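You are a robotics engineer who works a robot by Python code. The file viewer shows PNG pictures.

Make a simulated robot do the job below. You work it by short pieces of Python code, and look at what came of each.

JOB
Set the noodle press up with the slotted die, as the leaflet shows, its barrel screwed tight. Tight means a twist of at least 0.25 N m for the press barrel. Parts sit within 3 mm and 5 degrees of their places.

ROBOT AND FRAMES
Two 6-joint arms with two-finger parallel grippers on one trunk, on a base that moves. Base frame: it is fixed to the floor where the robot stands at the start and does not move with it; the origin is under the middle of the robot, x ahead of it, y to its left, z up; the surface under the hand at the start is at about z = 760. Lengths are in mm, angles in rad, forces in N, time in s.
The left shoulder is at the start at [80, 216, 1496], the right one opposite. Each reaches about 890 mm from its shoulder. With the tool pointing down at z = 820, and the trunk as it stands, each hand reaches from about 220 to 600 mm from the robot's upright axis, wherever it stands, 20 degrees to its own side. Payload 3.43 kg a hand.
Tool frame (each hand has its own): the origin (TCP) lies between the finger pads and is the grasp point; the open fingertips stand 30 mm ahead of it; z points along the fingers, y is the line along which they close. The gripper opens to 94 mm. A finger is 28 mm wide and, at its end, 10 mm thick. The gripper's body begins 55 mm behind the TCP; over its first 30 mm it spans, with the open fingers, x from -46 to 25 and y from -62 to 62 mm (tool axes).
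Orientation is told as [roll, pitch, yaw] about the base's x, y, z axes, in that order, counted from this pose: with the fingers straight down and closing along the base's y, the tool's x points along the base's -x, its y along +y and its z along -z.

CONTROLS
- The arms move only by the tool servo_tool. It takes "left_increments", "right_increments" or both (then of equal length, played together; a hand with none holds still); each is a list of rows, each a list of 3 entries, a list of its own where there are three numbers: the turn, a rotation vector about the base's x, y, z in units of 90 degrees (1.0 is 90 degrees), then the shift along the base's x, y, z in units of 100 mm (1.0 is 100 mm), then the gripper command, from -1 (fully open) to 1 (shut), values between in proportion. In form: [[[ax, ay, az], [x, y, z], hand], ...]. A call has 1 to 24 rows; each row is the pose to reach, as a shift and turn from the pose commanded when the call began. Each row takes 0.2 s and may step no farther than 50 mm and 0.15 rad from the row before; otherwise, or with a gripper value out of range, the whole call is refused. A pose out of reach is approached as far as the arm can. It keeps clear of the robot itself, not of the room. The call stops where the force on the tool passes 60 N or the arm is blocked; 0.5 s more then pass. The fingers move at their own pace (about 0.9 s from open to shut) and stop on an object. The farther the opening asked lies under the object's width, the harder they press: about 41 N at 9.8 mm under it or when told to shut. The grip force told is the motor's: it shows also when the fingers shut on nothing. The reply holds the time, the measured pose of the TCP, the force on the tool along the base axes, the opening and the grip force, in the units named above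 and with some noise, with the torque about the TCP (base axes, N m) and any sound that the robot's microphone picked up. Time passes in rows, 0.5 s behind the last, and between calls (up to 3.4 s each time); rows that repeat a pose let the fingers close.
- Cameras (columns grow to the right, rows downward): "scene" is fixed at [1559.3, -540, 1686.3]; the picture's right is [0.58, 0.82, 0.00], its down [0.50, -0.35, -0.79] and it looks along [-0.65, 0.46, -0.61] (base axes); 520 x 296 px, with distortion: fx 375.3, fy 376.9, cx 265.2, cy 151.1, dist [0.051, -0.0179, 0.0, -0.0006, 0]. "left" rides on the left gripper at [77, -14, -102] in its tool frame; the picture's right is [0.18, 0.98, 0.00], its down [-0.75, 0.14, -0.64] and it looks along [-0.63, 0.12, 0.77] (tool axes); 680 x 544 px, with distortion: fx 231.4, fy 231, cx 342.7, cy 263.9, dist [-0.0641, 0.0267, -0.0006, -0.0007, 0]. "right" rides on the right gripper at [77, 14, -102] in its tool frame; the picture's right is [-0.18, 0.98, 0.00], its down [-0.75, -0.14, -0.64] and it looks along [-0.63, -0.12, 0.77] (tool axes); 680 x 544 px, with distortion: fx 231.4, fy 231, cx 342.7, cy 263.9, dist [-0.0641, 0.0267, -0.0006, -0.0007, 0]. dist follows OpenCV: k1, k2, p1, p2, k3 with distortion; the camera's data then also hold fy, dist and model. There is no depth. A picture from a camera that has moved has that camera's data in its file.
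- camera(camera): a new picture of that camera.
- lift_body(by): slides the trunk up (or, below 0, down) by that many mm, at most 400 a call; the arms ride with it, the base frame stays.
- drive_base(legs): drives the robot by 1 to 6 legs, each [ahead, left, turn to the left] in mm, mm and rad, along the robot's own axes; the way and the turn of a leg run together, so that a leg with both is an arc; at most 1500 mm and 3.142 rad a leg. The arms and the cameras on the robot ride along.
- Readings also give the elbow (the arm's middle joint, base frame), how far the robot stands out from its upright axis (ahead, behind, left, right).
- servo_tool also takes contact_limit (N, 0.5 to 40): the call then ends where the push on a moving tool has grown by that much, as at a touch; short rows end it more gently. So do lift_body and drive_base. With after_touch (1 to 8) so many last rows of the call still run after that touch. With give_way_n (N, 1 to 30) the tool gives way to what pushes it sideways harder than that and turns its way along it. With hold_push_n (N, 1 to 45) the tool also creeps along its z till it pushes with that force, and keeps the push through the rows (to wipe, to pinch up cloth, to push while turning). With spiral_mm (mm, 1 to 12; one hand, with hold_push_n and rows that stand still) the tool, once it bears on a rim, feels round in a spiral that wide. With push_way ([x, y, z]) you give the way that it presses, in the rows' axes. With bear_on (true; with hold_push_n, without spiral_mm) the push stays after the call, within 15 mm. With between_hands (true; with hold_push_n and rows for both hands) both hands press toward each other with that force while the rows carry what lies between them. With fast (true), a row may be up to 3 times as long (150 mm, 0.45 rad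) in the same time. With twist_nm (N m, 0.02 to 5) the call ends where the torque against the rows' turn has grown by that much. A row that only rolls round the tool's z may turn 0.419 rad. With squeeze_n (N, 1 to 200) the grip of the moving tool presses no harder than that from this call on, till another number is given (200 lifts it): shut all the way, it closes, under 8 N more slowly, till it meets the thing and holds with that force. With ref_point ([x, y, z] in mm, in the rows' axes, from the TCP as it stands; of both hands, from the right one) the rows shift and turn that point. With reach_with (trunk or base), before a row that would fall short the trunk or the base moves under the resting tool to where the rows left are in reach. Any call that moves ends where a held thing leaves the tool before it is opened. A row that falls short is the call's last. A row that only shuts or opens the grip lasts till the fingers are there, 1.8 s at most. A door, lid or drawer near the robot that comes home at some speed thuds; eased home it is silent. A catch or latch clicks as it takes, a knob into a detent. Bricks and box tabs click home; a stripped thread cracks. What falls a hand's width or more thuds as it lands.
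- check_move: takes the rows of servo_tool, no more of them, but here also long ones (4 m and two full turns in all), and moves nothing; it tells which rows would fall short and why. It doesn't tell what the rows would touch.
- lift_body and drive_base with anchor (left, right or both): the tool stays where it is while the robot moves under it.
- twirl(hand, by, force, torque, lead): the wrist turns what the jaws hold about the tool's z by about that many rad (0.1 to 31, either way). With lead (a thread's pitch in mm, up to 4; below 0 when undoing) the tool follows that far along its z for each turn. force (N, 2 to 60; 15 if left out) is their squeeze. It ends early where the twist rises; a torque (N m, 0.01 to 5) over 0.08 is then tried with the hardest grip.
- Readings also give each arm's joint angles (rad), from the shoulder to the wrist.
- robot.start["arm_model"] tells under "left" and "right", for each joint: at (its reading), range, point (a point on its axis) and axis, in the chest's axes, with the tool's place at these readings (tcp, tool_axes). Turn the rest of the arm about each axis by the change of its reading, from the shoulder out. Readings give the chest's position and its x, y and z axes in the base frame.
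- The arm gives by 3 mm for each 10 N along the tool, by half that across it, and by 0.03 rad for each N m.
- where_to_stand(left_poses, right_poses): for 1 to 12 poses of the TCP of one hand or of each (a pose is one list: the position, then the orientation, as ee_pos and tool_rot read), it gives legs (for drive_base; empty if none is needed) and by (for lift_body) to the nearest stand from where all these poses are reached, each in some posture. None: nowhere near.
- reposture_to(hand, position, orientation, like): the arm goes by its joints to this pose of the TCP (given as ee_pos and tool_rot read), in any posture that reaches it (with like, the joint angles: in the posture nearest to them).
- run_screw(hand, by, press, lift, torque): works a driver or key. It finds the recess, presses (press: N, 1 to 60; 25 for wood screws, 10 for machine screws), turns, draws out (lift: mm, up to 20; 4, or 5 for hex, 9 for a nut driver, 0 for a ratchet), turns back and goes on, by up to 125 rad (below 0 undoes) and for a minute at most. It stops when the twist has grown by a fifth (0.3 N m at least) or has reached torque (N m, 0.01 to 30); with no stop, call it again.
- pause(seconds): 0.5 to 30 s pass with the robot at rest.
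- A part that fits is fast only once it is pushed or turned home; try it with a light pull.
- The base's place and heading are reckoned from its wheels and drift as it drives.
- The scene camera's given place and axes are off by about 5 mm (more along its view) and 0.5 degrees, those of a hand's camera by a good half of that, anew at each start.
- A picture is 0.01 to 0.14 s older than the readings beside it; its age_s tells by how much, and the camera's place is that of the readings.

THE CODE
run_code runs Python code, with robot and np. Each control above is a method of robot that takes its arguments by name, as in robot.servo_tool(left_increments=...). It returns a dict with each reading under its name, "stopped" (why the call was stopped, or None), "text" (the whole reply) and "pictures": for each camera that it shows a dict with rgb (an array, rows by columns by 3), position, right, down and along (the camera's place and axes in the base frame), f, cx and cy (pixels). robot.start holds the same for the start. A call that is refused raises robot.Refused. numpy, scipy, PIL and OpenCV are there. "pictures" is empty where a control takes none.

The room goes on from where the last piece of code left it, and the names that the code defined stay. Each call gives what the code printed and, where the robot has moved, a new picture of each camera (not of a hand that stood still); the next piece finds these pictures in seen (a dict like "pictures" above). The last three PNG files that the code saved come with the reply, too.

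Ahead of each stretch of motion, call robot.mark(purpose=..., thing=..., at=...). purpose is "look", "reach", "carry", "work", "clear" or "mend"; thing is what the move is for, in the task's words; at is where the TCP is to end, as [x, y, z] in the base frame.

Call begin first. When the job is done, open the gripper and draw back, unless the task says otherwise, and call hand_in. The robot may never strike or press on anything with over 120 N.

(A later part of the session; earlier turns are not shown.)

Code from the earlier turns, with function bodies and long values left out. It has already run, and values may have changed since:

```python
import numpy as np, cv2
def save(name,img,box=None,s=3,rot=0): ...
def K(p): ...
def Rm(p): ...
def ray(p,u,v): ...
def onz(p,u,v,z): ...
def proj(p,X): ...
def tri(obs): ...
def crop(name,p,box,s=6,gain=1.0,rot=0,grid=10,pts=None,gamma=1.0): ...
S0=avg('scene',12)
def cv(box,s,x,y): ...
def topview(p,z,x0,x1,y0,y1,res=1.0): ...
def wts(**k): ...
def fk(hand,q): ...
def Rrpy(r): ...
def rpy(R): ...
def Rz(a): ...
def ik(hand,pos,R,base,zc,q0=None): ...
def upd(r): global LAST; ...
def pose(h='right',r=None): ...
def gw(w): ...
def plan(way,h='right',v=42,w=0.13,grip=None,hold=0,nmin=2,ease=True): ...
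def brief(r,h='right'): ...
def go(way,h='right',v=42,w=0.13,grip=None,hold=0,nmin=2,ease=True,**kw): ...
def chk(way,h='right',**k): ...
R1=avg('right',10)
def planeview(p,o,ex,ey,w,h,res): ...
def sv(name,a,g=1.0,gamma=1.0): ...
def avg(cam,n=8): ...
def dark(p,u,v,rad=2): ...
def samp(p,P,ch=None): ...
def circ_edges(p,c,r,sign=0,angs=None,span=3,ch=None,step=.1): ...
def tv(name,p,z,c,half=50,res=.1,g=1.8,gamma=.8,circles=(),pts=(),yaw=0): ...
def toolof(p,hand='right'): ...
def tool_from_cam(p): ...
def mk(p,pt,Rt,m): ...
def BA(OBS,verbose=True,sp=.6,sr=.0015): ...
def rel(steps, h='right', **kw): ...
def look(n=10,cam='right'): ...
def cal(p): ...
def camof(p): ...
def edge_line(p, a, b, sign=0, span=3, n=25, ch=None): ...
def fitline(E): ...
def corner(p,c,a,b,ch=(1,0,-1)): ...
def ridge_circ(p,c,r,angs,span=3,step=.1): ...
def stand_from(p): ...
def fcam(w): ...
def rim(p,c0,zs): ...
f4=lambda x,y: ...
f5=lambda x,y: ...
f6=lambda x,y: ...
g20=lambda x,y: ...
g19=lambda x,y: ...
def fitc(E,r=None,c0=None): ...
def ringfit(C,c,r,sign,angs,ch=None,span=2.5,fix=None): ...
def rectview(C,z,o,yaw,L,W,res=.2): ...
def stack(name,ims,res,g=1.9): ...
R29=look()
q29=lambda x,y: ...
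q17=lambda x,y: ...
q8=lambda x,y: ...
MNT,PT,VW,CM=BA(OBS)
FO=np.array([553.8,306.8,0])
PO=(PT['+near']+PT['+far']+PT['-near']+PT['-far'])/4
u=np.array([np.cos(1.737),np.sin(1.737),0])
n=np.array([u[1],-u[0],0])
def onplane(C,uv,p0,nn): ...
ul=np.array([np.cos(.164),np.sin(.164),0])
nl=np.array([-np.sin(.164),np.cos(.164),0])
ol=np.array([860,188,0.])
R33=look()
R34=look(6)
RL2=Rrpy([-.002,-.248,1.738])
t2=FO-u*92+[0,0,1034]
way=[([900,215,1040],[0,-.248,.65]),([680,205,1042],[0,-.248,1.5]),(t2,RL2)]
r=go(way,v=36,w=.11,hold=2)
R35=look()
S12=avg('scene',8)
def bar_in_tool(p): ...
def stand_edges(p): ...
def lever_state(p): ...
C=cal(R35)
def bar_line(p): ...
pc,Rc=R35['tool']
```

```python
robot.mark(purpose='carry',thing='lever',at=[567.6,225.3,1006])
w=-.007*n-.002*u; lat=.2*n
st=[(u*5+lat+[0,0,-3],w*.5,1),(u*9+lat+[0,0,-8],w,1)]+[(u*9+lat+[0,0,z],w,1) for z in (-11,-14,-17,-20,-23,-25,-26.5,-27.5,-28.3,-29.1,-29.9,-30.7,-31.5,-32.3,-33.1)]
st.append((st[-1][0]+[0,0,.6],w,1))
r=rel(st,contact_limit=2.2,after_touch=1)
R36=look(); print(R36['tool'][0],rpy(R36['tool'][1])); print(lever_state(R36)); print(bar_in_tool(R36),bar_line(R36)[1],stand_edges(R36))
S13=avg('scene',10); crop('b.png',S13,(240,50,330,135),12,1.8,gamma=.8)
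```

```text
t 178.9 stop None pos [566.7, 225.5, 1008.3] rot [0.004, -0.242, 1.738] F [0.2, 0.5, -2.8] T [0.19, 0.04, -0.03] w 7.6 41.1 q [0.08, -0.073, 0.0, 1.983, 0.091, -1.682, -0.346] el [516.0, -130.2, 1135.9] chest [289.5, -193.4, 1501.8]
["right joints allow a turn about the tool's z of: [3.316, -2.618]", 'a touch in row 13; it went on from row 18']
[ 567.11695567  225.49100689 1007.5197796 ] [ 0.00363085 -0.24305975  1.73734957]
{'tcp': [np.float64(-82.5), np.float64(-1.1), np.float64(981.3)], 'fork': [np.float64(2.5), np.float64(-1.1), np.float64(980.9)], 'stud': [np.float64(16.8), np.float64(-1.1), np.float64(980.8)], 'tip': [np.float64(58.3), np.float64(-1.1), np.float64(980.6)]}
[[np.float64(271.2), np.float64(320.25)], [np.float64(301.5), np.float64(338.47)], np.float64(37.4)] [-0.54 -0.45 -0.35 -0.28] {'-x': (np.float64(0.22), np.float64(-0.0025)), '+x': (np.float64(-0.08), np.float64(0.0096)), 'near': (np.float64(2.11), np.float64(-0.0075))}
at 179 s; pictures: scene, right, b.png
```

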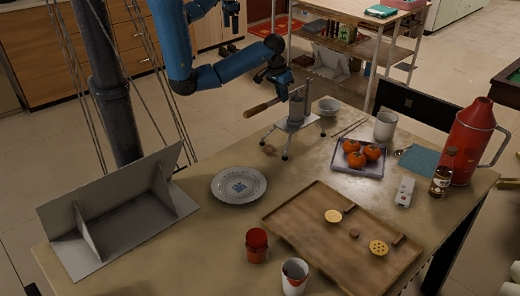

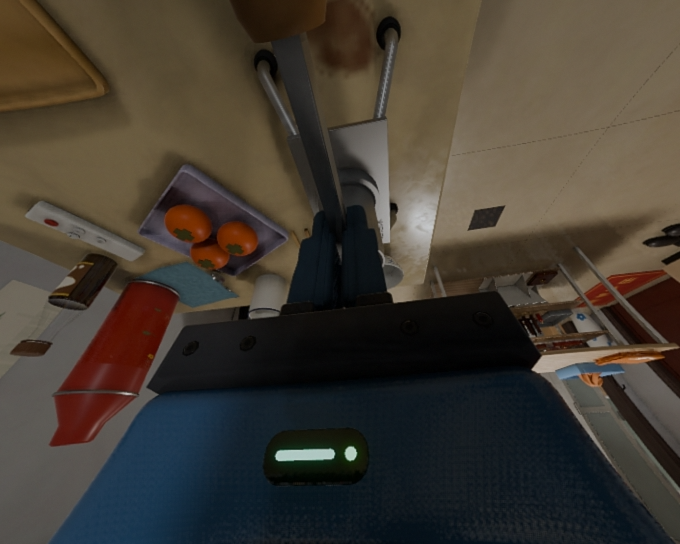

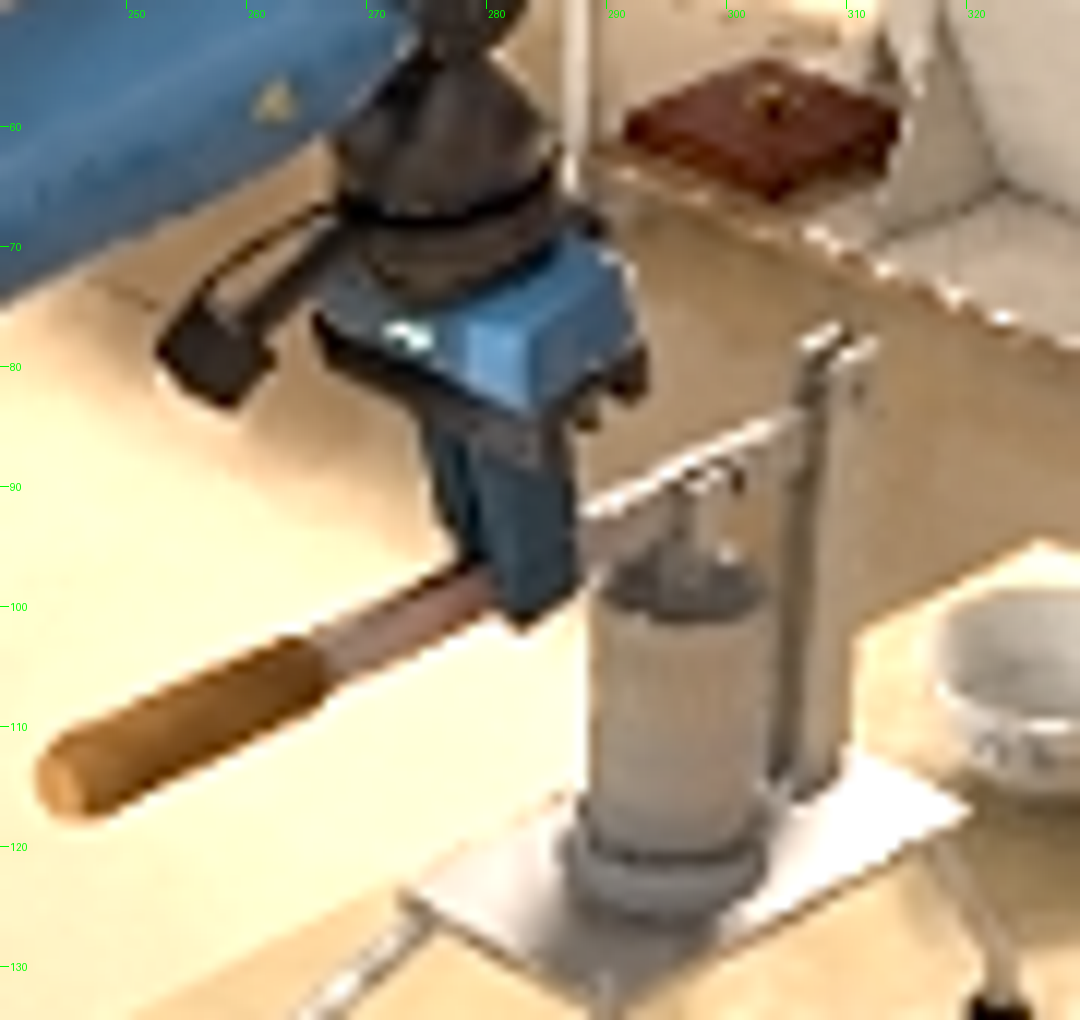

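```python
robot.mark(purpose='work',thing='lever',at=[560.8,263.5,1007])
st=[(u*s_+n*.3*min(1,s_/6)+[0,0,-.2*min(1,s_/6)],None,1) for s_ in (2,4.5,7,10,13,16,20,24,28,31.5,34,35.5,36.7,37.8,38.8,39.8,40.8,41.8,42.8)]
r=rel(st,contact_limit=3)
R37=look(); print(R37['tool'][0],rpy(R37['tool'][1])); print(lever_state(R37)); print(bar_in_tool(R37),bar_line(R37)[1],stand_edges(R37))
S14=avg('scene',10); crop('b.png',S14,(240,50,330,135),12,1.8,gamma=.8)
```

```text
t 181.3 stop stopped in row 10 (right hand): the force on the tool changed by as much as was asked; the commanded pose now lies on the row's line, as far along as the tool got pos [563.8, 248.6, 1009.0] rot [0.004, -0.248, 1.737] F [2.2, 0.3, -1.8] T [0.28, 0.0, -0.19] w 7.6 41.1 q [0.054, -0.017, 0.0, 1.922, 0.084, -1.672, -0.319] el [516.1, -105.8, 1137.5] chest [289.6, -193.5, 1501.9]
["right joints allow a turn about the tool's z of: [3.316, -2.618]", "stopped in row 10 (right hand): the force on the tool changed by as much as was asked; the commanded pose now lies on the row's line, as far along as the tool got"]
[ 563.41984517  248.26524111 1008.53851077] [ 0.00373693 -0.24826668  1.7364251 ]
{'tcp': [np.float64(-59.3), np.float64(-1.0), np.float64(982.3)], 'fork': [np.float64(25.7), np.float64(-0.9), np.float64(982.4)], 'stud': [np.float64(40.0), np.float64(-0.9), np.float64(982.4)], 'tip': [np.float64(81.5), np.float64(-0.9), np.float64(982.4)]}
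[[np.float64(271.31), np.float64(320.27)], [np.float64(301.49), np.float64(338.47)], np.float64(37.44)] [-0.55 -0.39 -0.19 -0.07] {'-x': (np.float64(0.65), np.float64(-0.0051)), '+x': (np.float64(0.94), np.float64(0.0037)), 'near': (np.float64(0.38), np.float64(-0.007))}
at 181 s; pictures: scene, right, b.png
```

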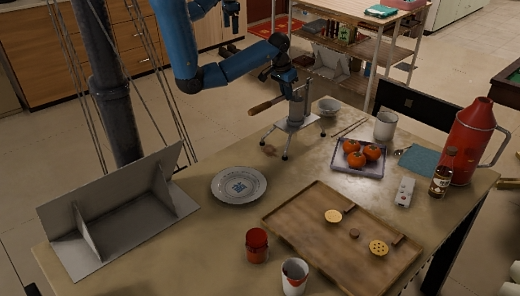

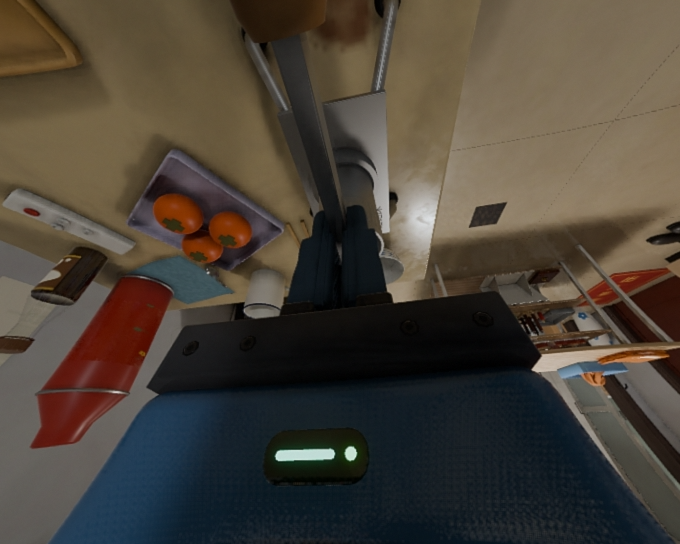

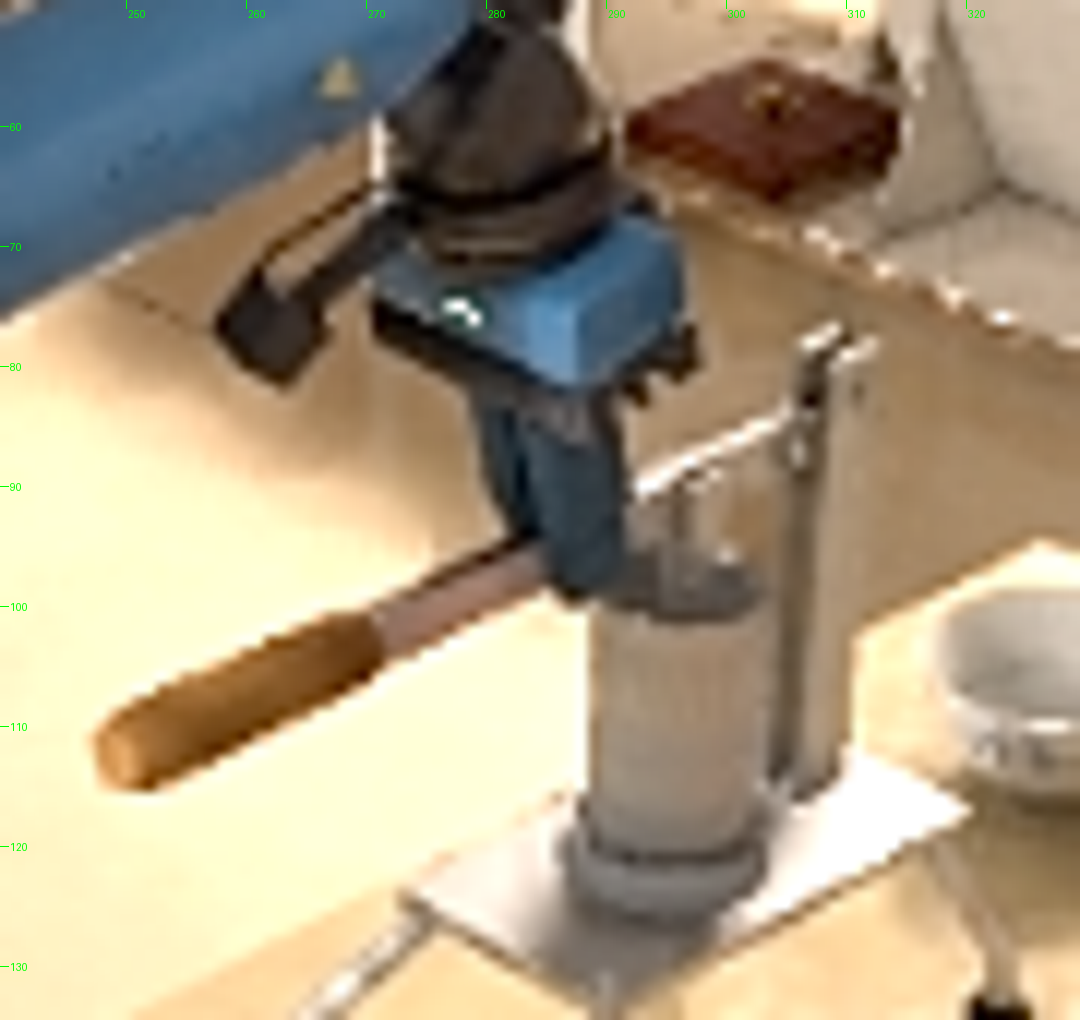

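```python
st=[(u*s_+n*.9*min(1,(s_+.5)/1.5),None,1) for s_ in (.3,1.5,3.5,6,8.5,10.5,12,13.2,14.2,15.2,16.2,17.2,18.2,19.2,20.2)]
r=rel(st,contact_limit=3.5)
R38=look(); print(R38['tool'][0],rpy(R38['tool'][1])); print(lever_state(R38)); print(bar_in_tool(R38),bar_line(R38)[1],stand_edges(R38))
S15=avg('scene',10); crop('b.png',S15,(240,50,330,135),12,1.8,gamma=.8)
```

```text
t 183.7 stop stopped in row 9 (right hand): the force on the tool changed by as much as was asked; the commanded pose now lies on the row's line, as far along as the tool got pos [562.8, 260.4, 1007.9] rot [0.004, -0.246, 1.739] F [-0.1, -0.7, -2.3] T [0.26, 0.06, 0.03] w 7.6 41.1 q [0.049, 0.014, 0.0, 1.887, 0.084, -1.669, -0.318] el [523.4, -98.2, 1138.4] chest [289.4, -193.3, 1501.9]
["right joints allow a turn about the tool's z of: [3.316, -2.618]", "stopped in row 9 (right hand): the force on the tool changed by as much as was asked; the commanded pose now lies on the row's line, as far along as the tool got"]
[ 562.59988457  260.85035901 1007.40042376] [ 0.00419902 -0.24594496  1.7388225 ]
{'tcp': [np.float64(-46.8), np.float64(0.3), np.float64(981.2)], 'fork': [np.float64(38.2), np.float64(0.1), np.float64(981.0)], 'stud': [np.float64(52.5), np.float64(0.1), np.float64(981.0)], 'tip': [np.float64(94.0), np.float64(0.0), np.float64(980.9)]}
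[[np.float64(271.28), np.float64(320.23)], [np.float64(301.31), np.float64(338.53)], np.float64(37.48)] [1.01 0.97 0.92 0.89] {'-x': (np.float64(0.21), np.float64(-0.0028)), '+x': (np.float64(0.03), np.float64(0.0029)), 'near': (np.float64(-0.48), np.float64(-0.0039))}
at 184 s; pictures: scene, right, b.png
```

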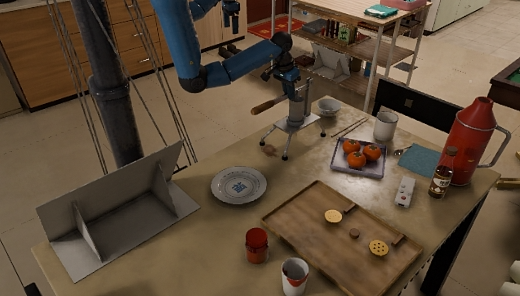

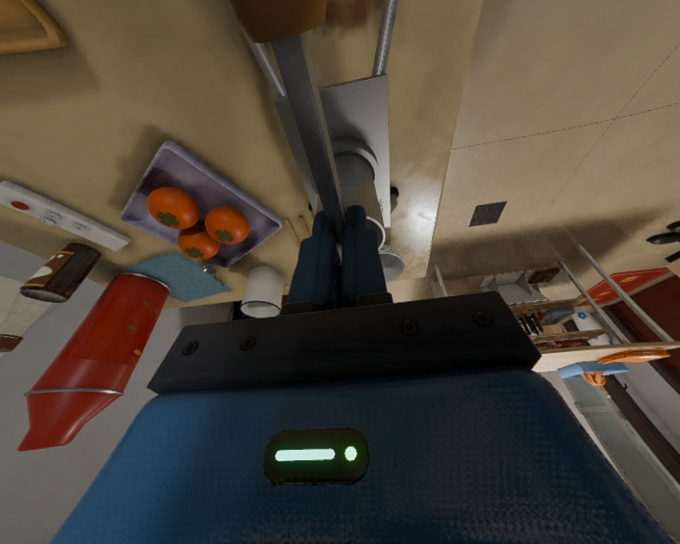

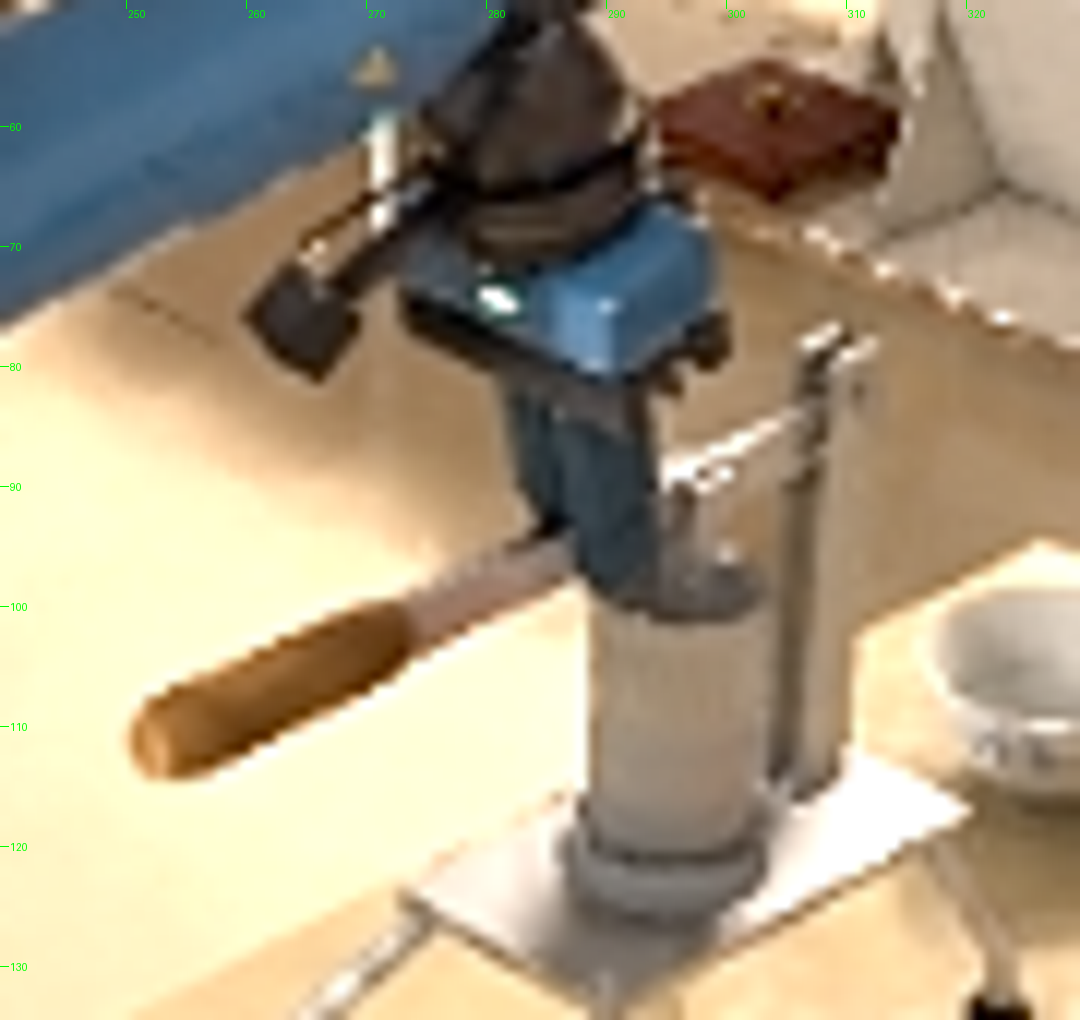

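```python
st=[(u*s_,None,1) for s_ in np.arange(.8,8.1,.8)]
r=rel(st,contact_limit=3.5)
R39=look(); print(R39['tool'][0],rpy(R39['tool'][1])); print(lever_state(R39)); print(bar_in_tool(R39),bar_line(R39)[1],stand_edges(R39))
S16=avg('scene',10); crop('b.png',S16,(240,50,330,135),12,1.8,gamma=.8)
```

```text
t 184.9 stop stopped in row 4 (right hand): the force on the tool changed by as much as was asked; the commanded pose now lies on the row's line, as far along as the tool got pos [562.7, 260.5, 1008.0] rot [0.004, -0.246, 1.737] F [-0.2, -2.2, -3.1] T [0.23, 0.02, -0.04] w 7.6 41.2 q [0.047, 0.016, 0.0, 1.883, 0.082, -1.67, -0.314] el [520.4, -98.0, 1141.5] chest [288.9, -193.0, 1500.3]
["right joints allow a turn about the tool's z of: [3.316, -2.618]", "stopped in row 4 (right hand): the force on the tool changed by as much as was asked; the commanded pose now lies on the row's line, as far along as the tool got"]
[ 562.7095254   260.79202539 1007.53574858] [ 0.0033284  -0.24568159  1.73764329]
{'tcp': [np.float64(-46.9), np.float64(0.4), np.float64(981.3)], 'fork': [np.float64(38.1), np.float64(0.4), np.float64(981.1)], 'stud': [np.float64(52.4), np.float64(0.4), np.float64(981.1)], 'tip': [np.float64(93.9), np.float64(0.3), np.float64(981.0)]}
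[[np.float64(271.26), np.float64(320.25)], [np.float64(301.3), np.float64(338.51)], np.float64(37.47)] [0.95 1.02 1.11 1.16] {'-x': (np.float64(0.52), np.float64(-0.004)), '+x': (np.float64(0.34), np.float64(0.0004)), 'near': (np.float64(-0.31), np.float64(-0.009))}
at 185 s; pictures: scene, b.png
```

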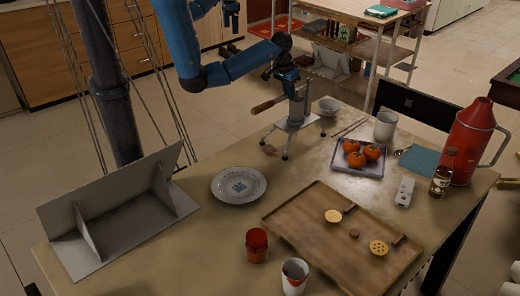

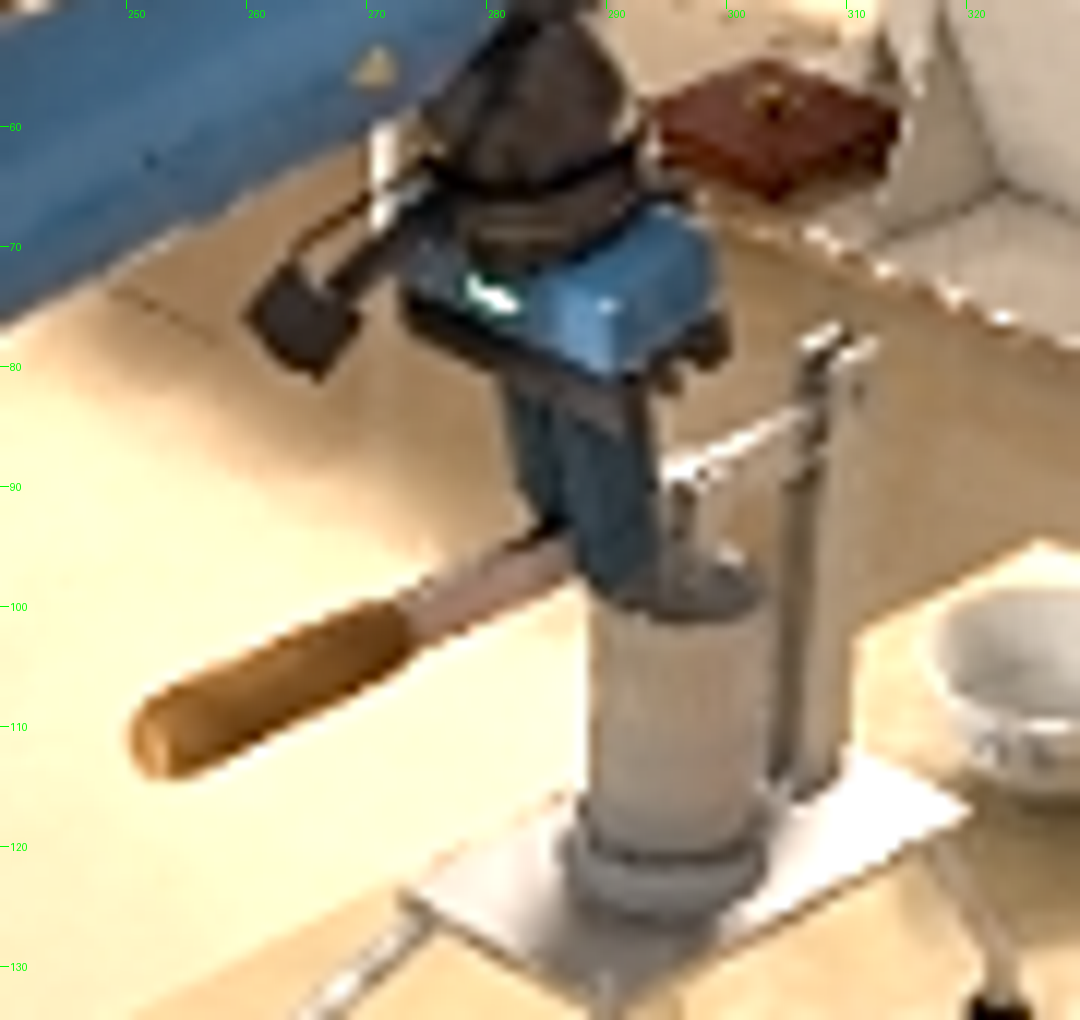

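```python
a=planeview(R1,np.array([504,-231,762.])+np.array([.495,.069,.866])*105+np.array([.137,-.99,0])*255,np.array([.137,-.99,0]),-np.array([.495,.069,.866]),170,80,.11); sv('a.png',a,1.9)
a=planeview(R1,np.array([504,-231,762.])+np.array([.495,.069,.866])*135+np.array([.137,-.99,0])*135,np.array([.137,-.99,0]),-np.array([.495,.069,.866]),70,50,.06); sv('b.png',a,1.9)
```

```text
at 185 s; pictures: a.png, b.png
```

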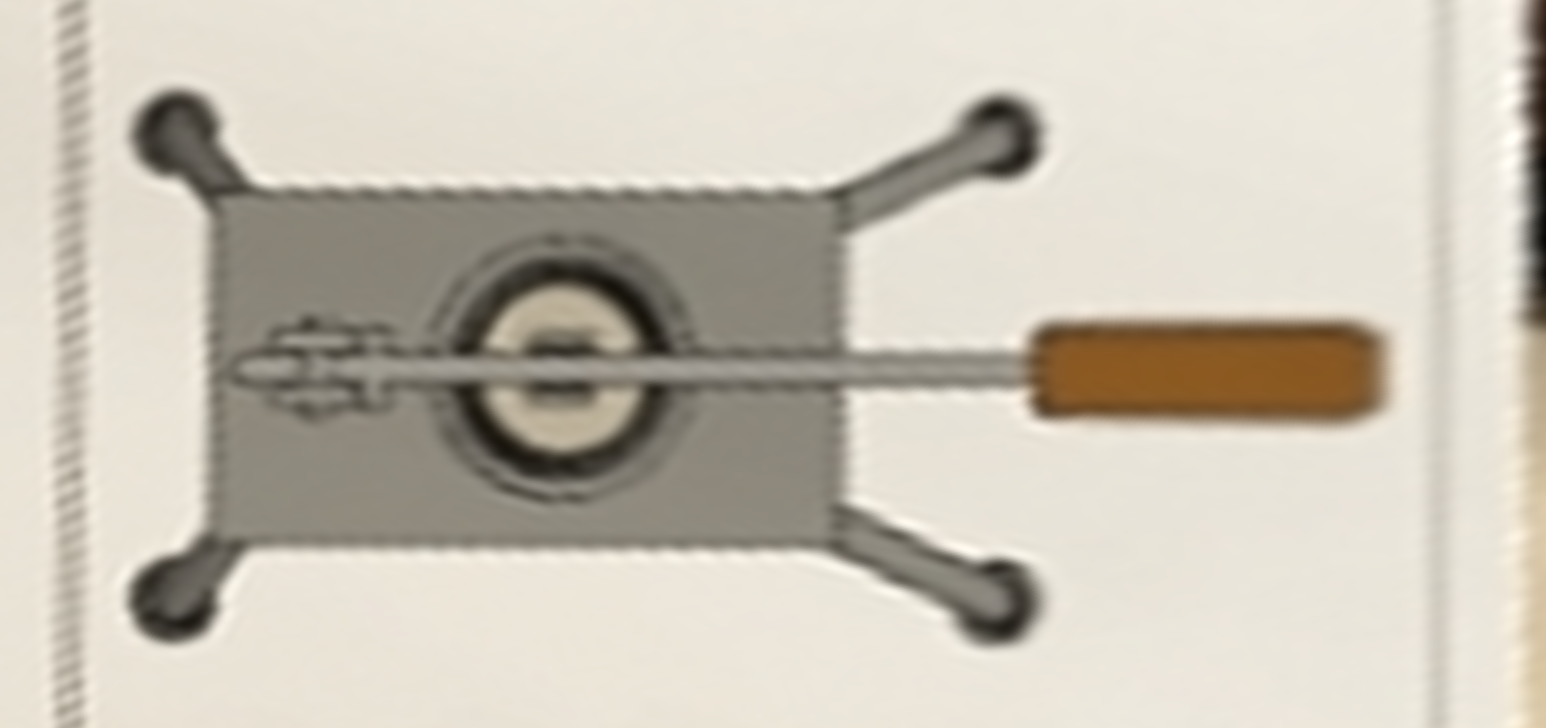

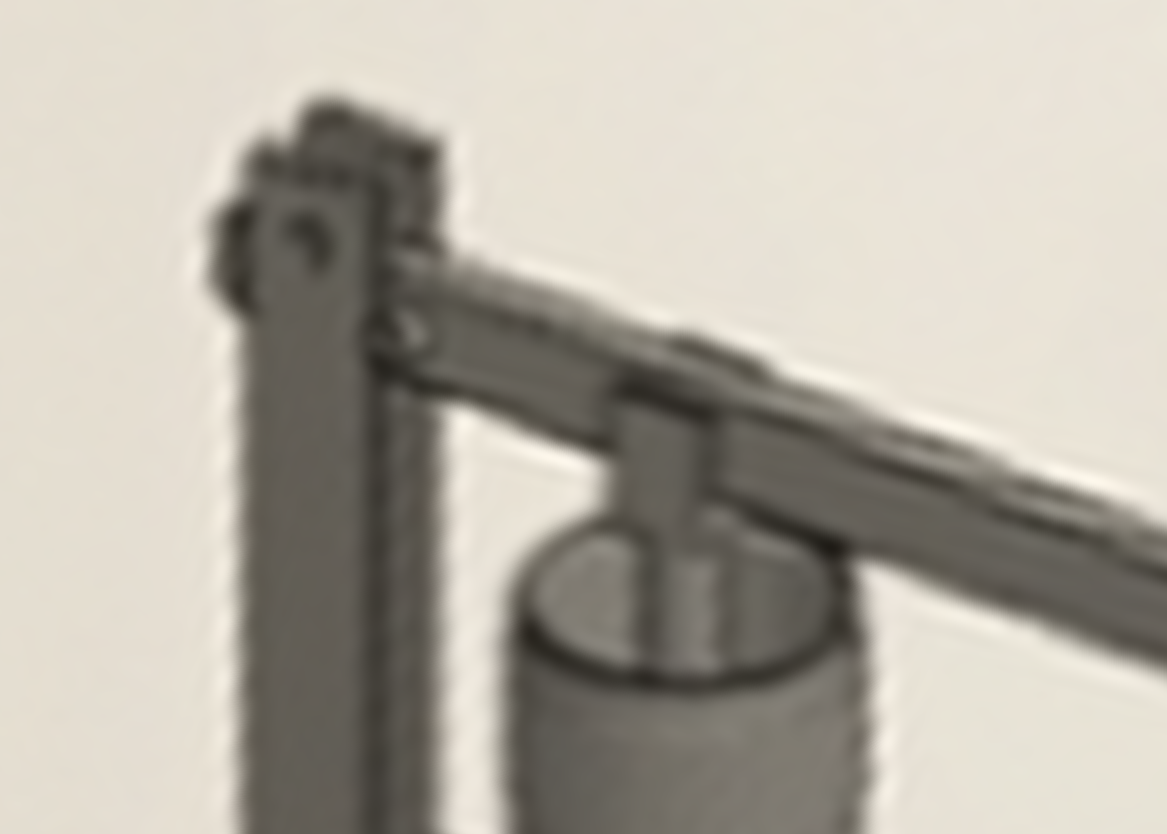

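```python
robot.mark(purpose='clear',thing='lever',at=[561,270,1065])
d0=np.array([0,0,-.7])-n*.3; d=u*10+[0,0,57]
r=rel([(d0,None,1),(d0,None,gw(24)),(d0,None,gw(36)),(d0+d*.12,None,gw(50)),(d0+d*.5,None,gw(60)),(d0+d*.88,None,gw(66)),(d0+d,None,gw(66))])
R40=look(); print(R40['tool'][0],rpy(R40['tool'][1])); C40=cal(R40); print(stand_edges(R40))
crop('a.png',R40,(280,130,410,320),7,1.9,gamma=.8)
stack('b.png',[rectview(C40,z,(FO-u*100)[:2],1.737,210,50,.14) for z in (998,989)],.14)
S17=avg('scene',10); crop('c.png',S17,(240,50,330,165),10,1.8,gamma=.8)
```

```text
t 187.3 stop None pos [561.4, 271.4, 1064.3] rot [-0.001, -0.244, 1.739] F [-0.5, 1.0, 0.6] T [0.02, 0.01, 0.01] w 65.8 0.1 q [0.035, 0.089, 0.0, 1.983, 0.077, -1.836, -0.291] el [522.2, -70.9, 1144.6] chest [288.7, -192.7, 1500.3]
["right joints allow a turn about the tool's z of: [3.142, -2.618]"]
[ 560.50263006  271.06115496 1063.90302982] [-1.17336684e-03 -2.44581317e-01  1.73874964e+00]
{'-x': (np.float64(-0.2), np.float64(-0.0092)), '+x': (np.float64(-0.35), np.float64(-0.0015)), 'near': (np.float64(-0.0), np.float64(0.015))}
at 187 s; pictures: scene, right, a.png, b.png, c.png
```

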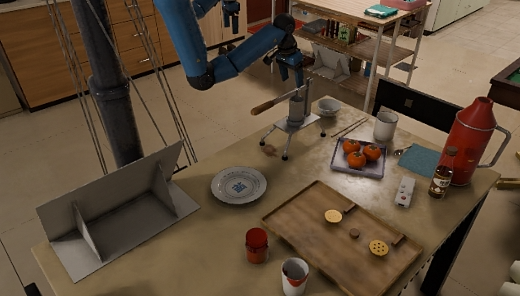

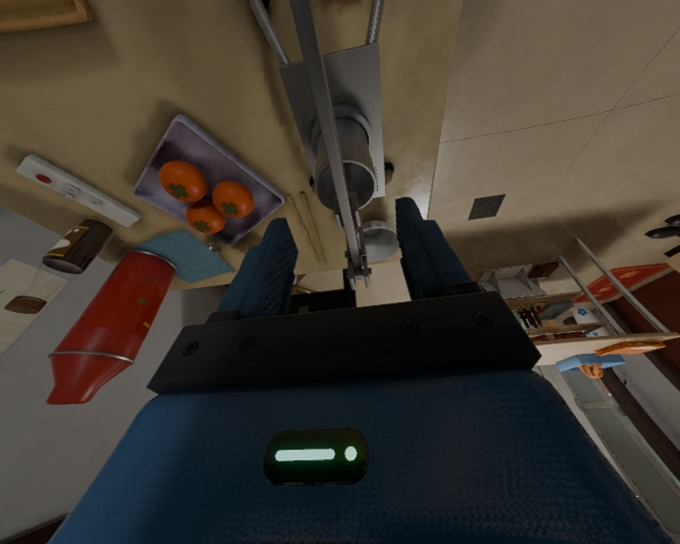

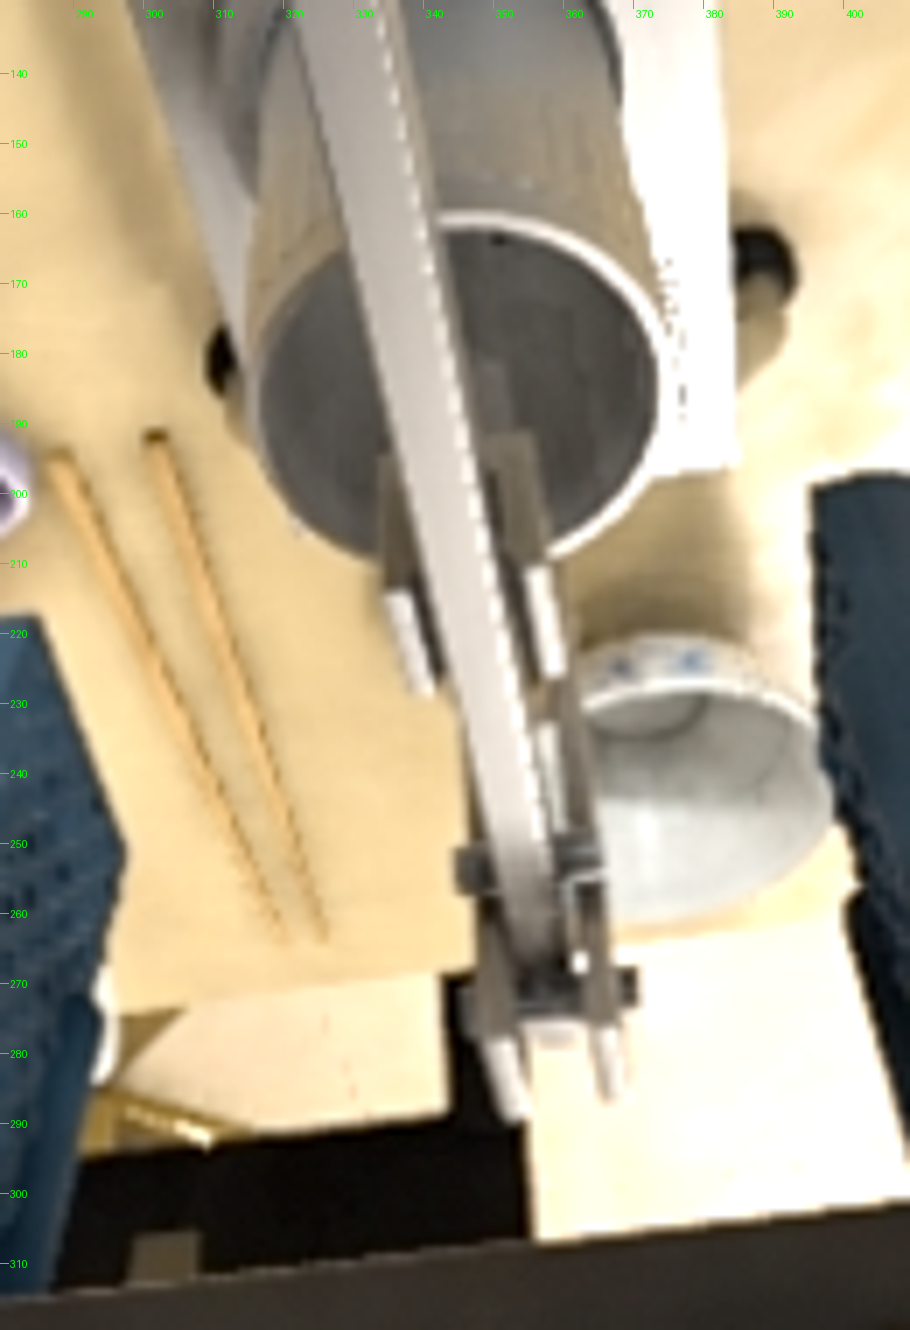

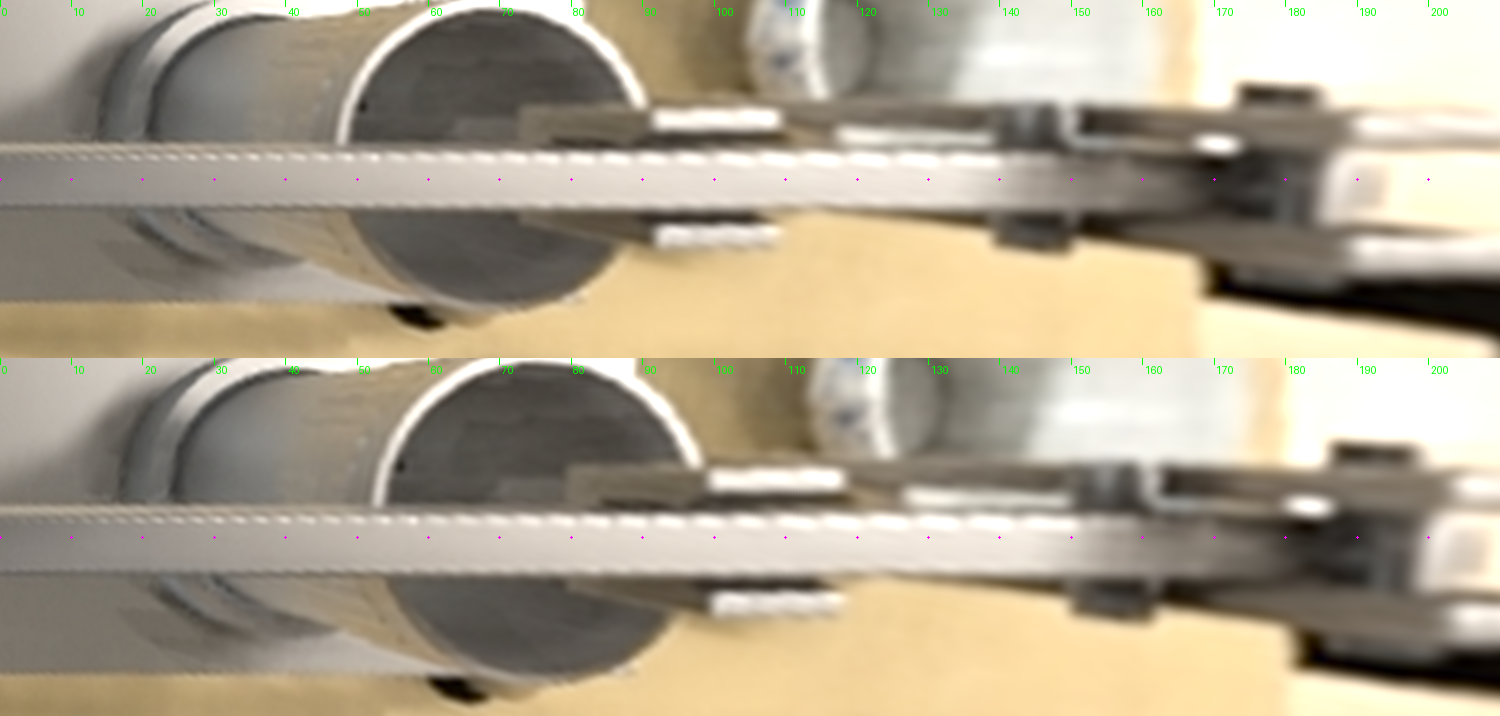

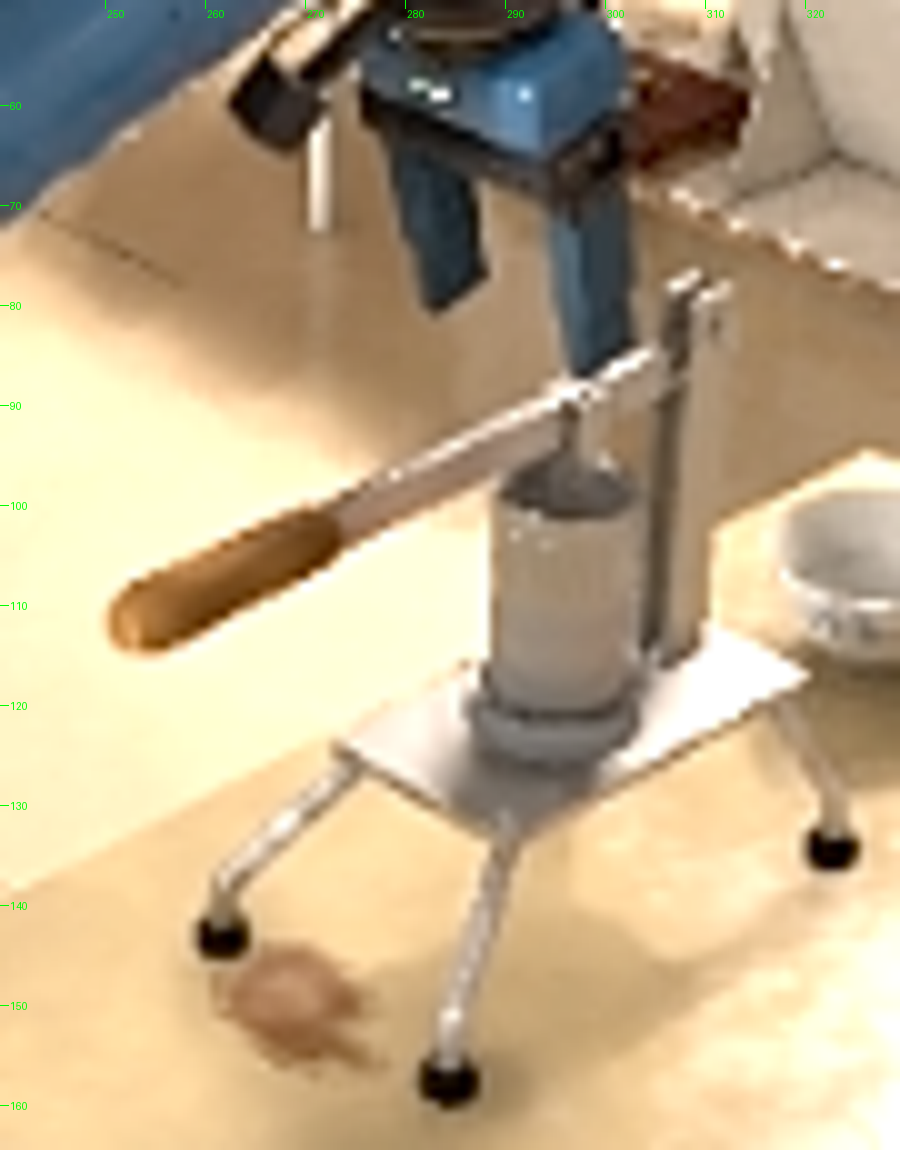

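```python
robot.mark(purpose='clear',thing='noodle press',at=[760,170,1110])
way=[([620,250,1095],[0,-.27,1.65]),([760,170,1110],[0,-.3,1.3])]
chk(way)
r=go(way,grip=-1)
S18=avg('scene',12); R41=look(8)
crop('a.png',S18,(0,0,520,296),3,1.4,gamma=.85,grid=0)
dd=np.abs(S18['rgb']-S0['rgb']).max(2); sv('b.png',cv2.resize(dd,None,fx=3,fy=3),4)
crop('c.png',R41,(360,0,680,380),3.5,1.8,gamma=.8,grid=0)
```

```text
8 every row is in reach
t 189.2 stop None pos [760.0, 167.3, 1108.1] rot [0.004, -0.304, 1.3] F [0.3, 0.2, -0.4] T [-0.05, -0.03, 0.03] w 93.9 0.0 q [0.632, 0.073, 0.0, 2.145, 0.152, -1.944, -0.405] el [554.9, -92.8, 1139.7] chest [288.6, -193.0, 1500.3]
["right joints allow a turn about the tool's z of: [3.316, -2.618]"]
at 189 s; pictures: scene, right, a.png, b.png, c.png
```

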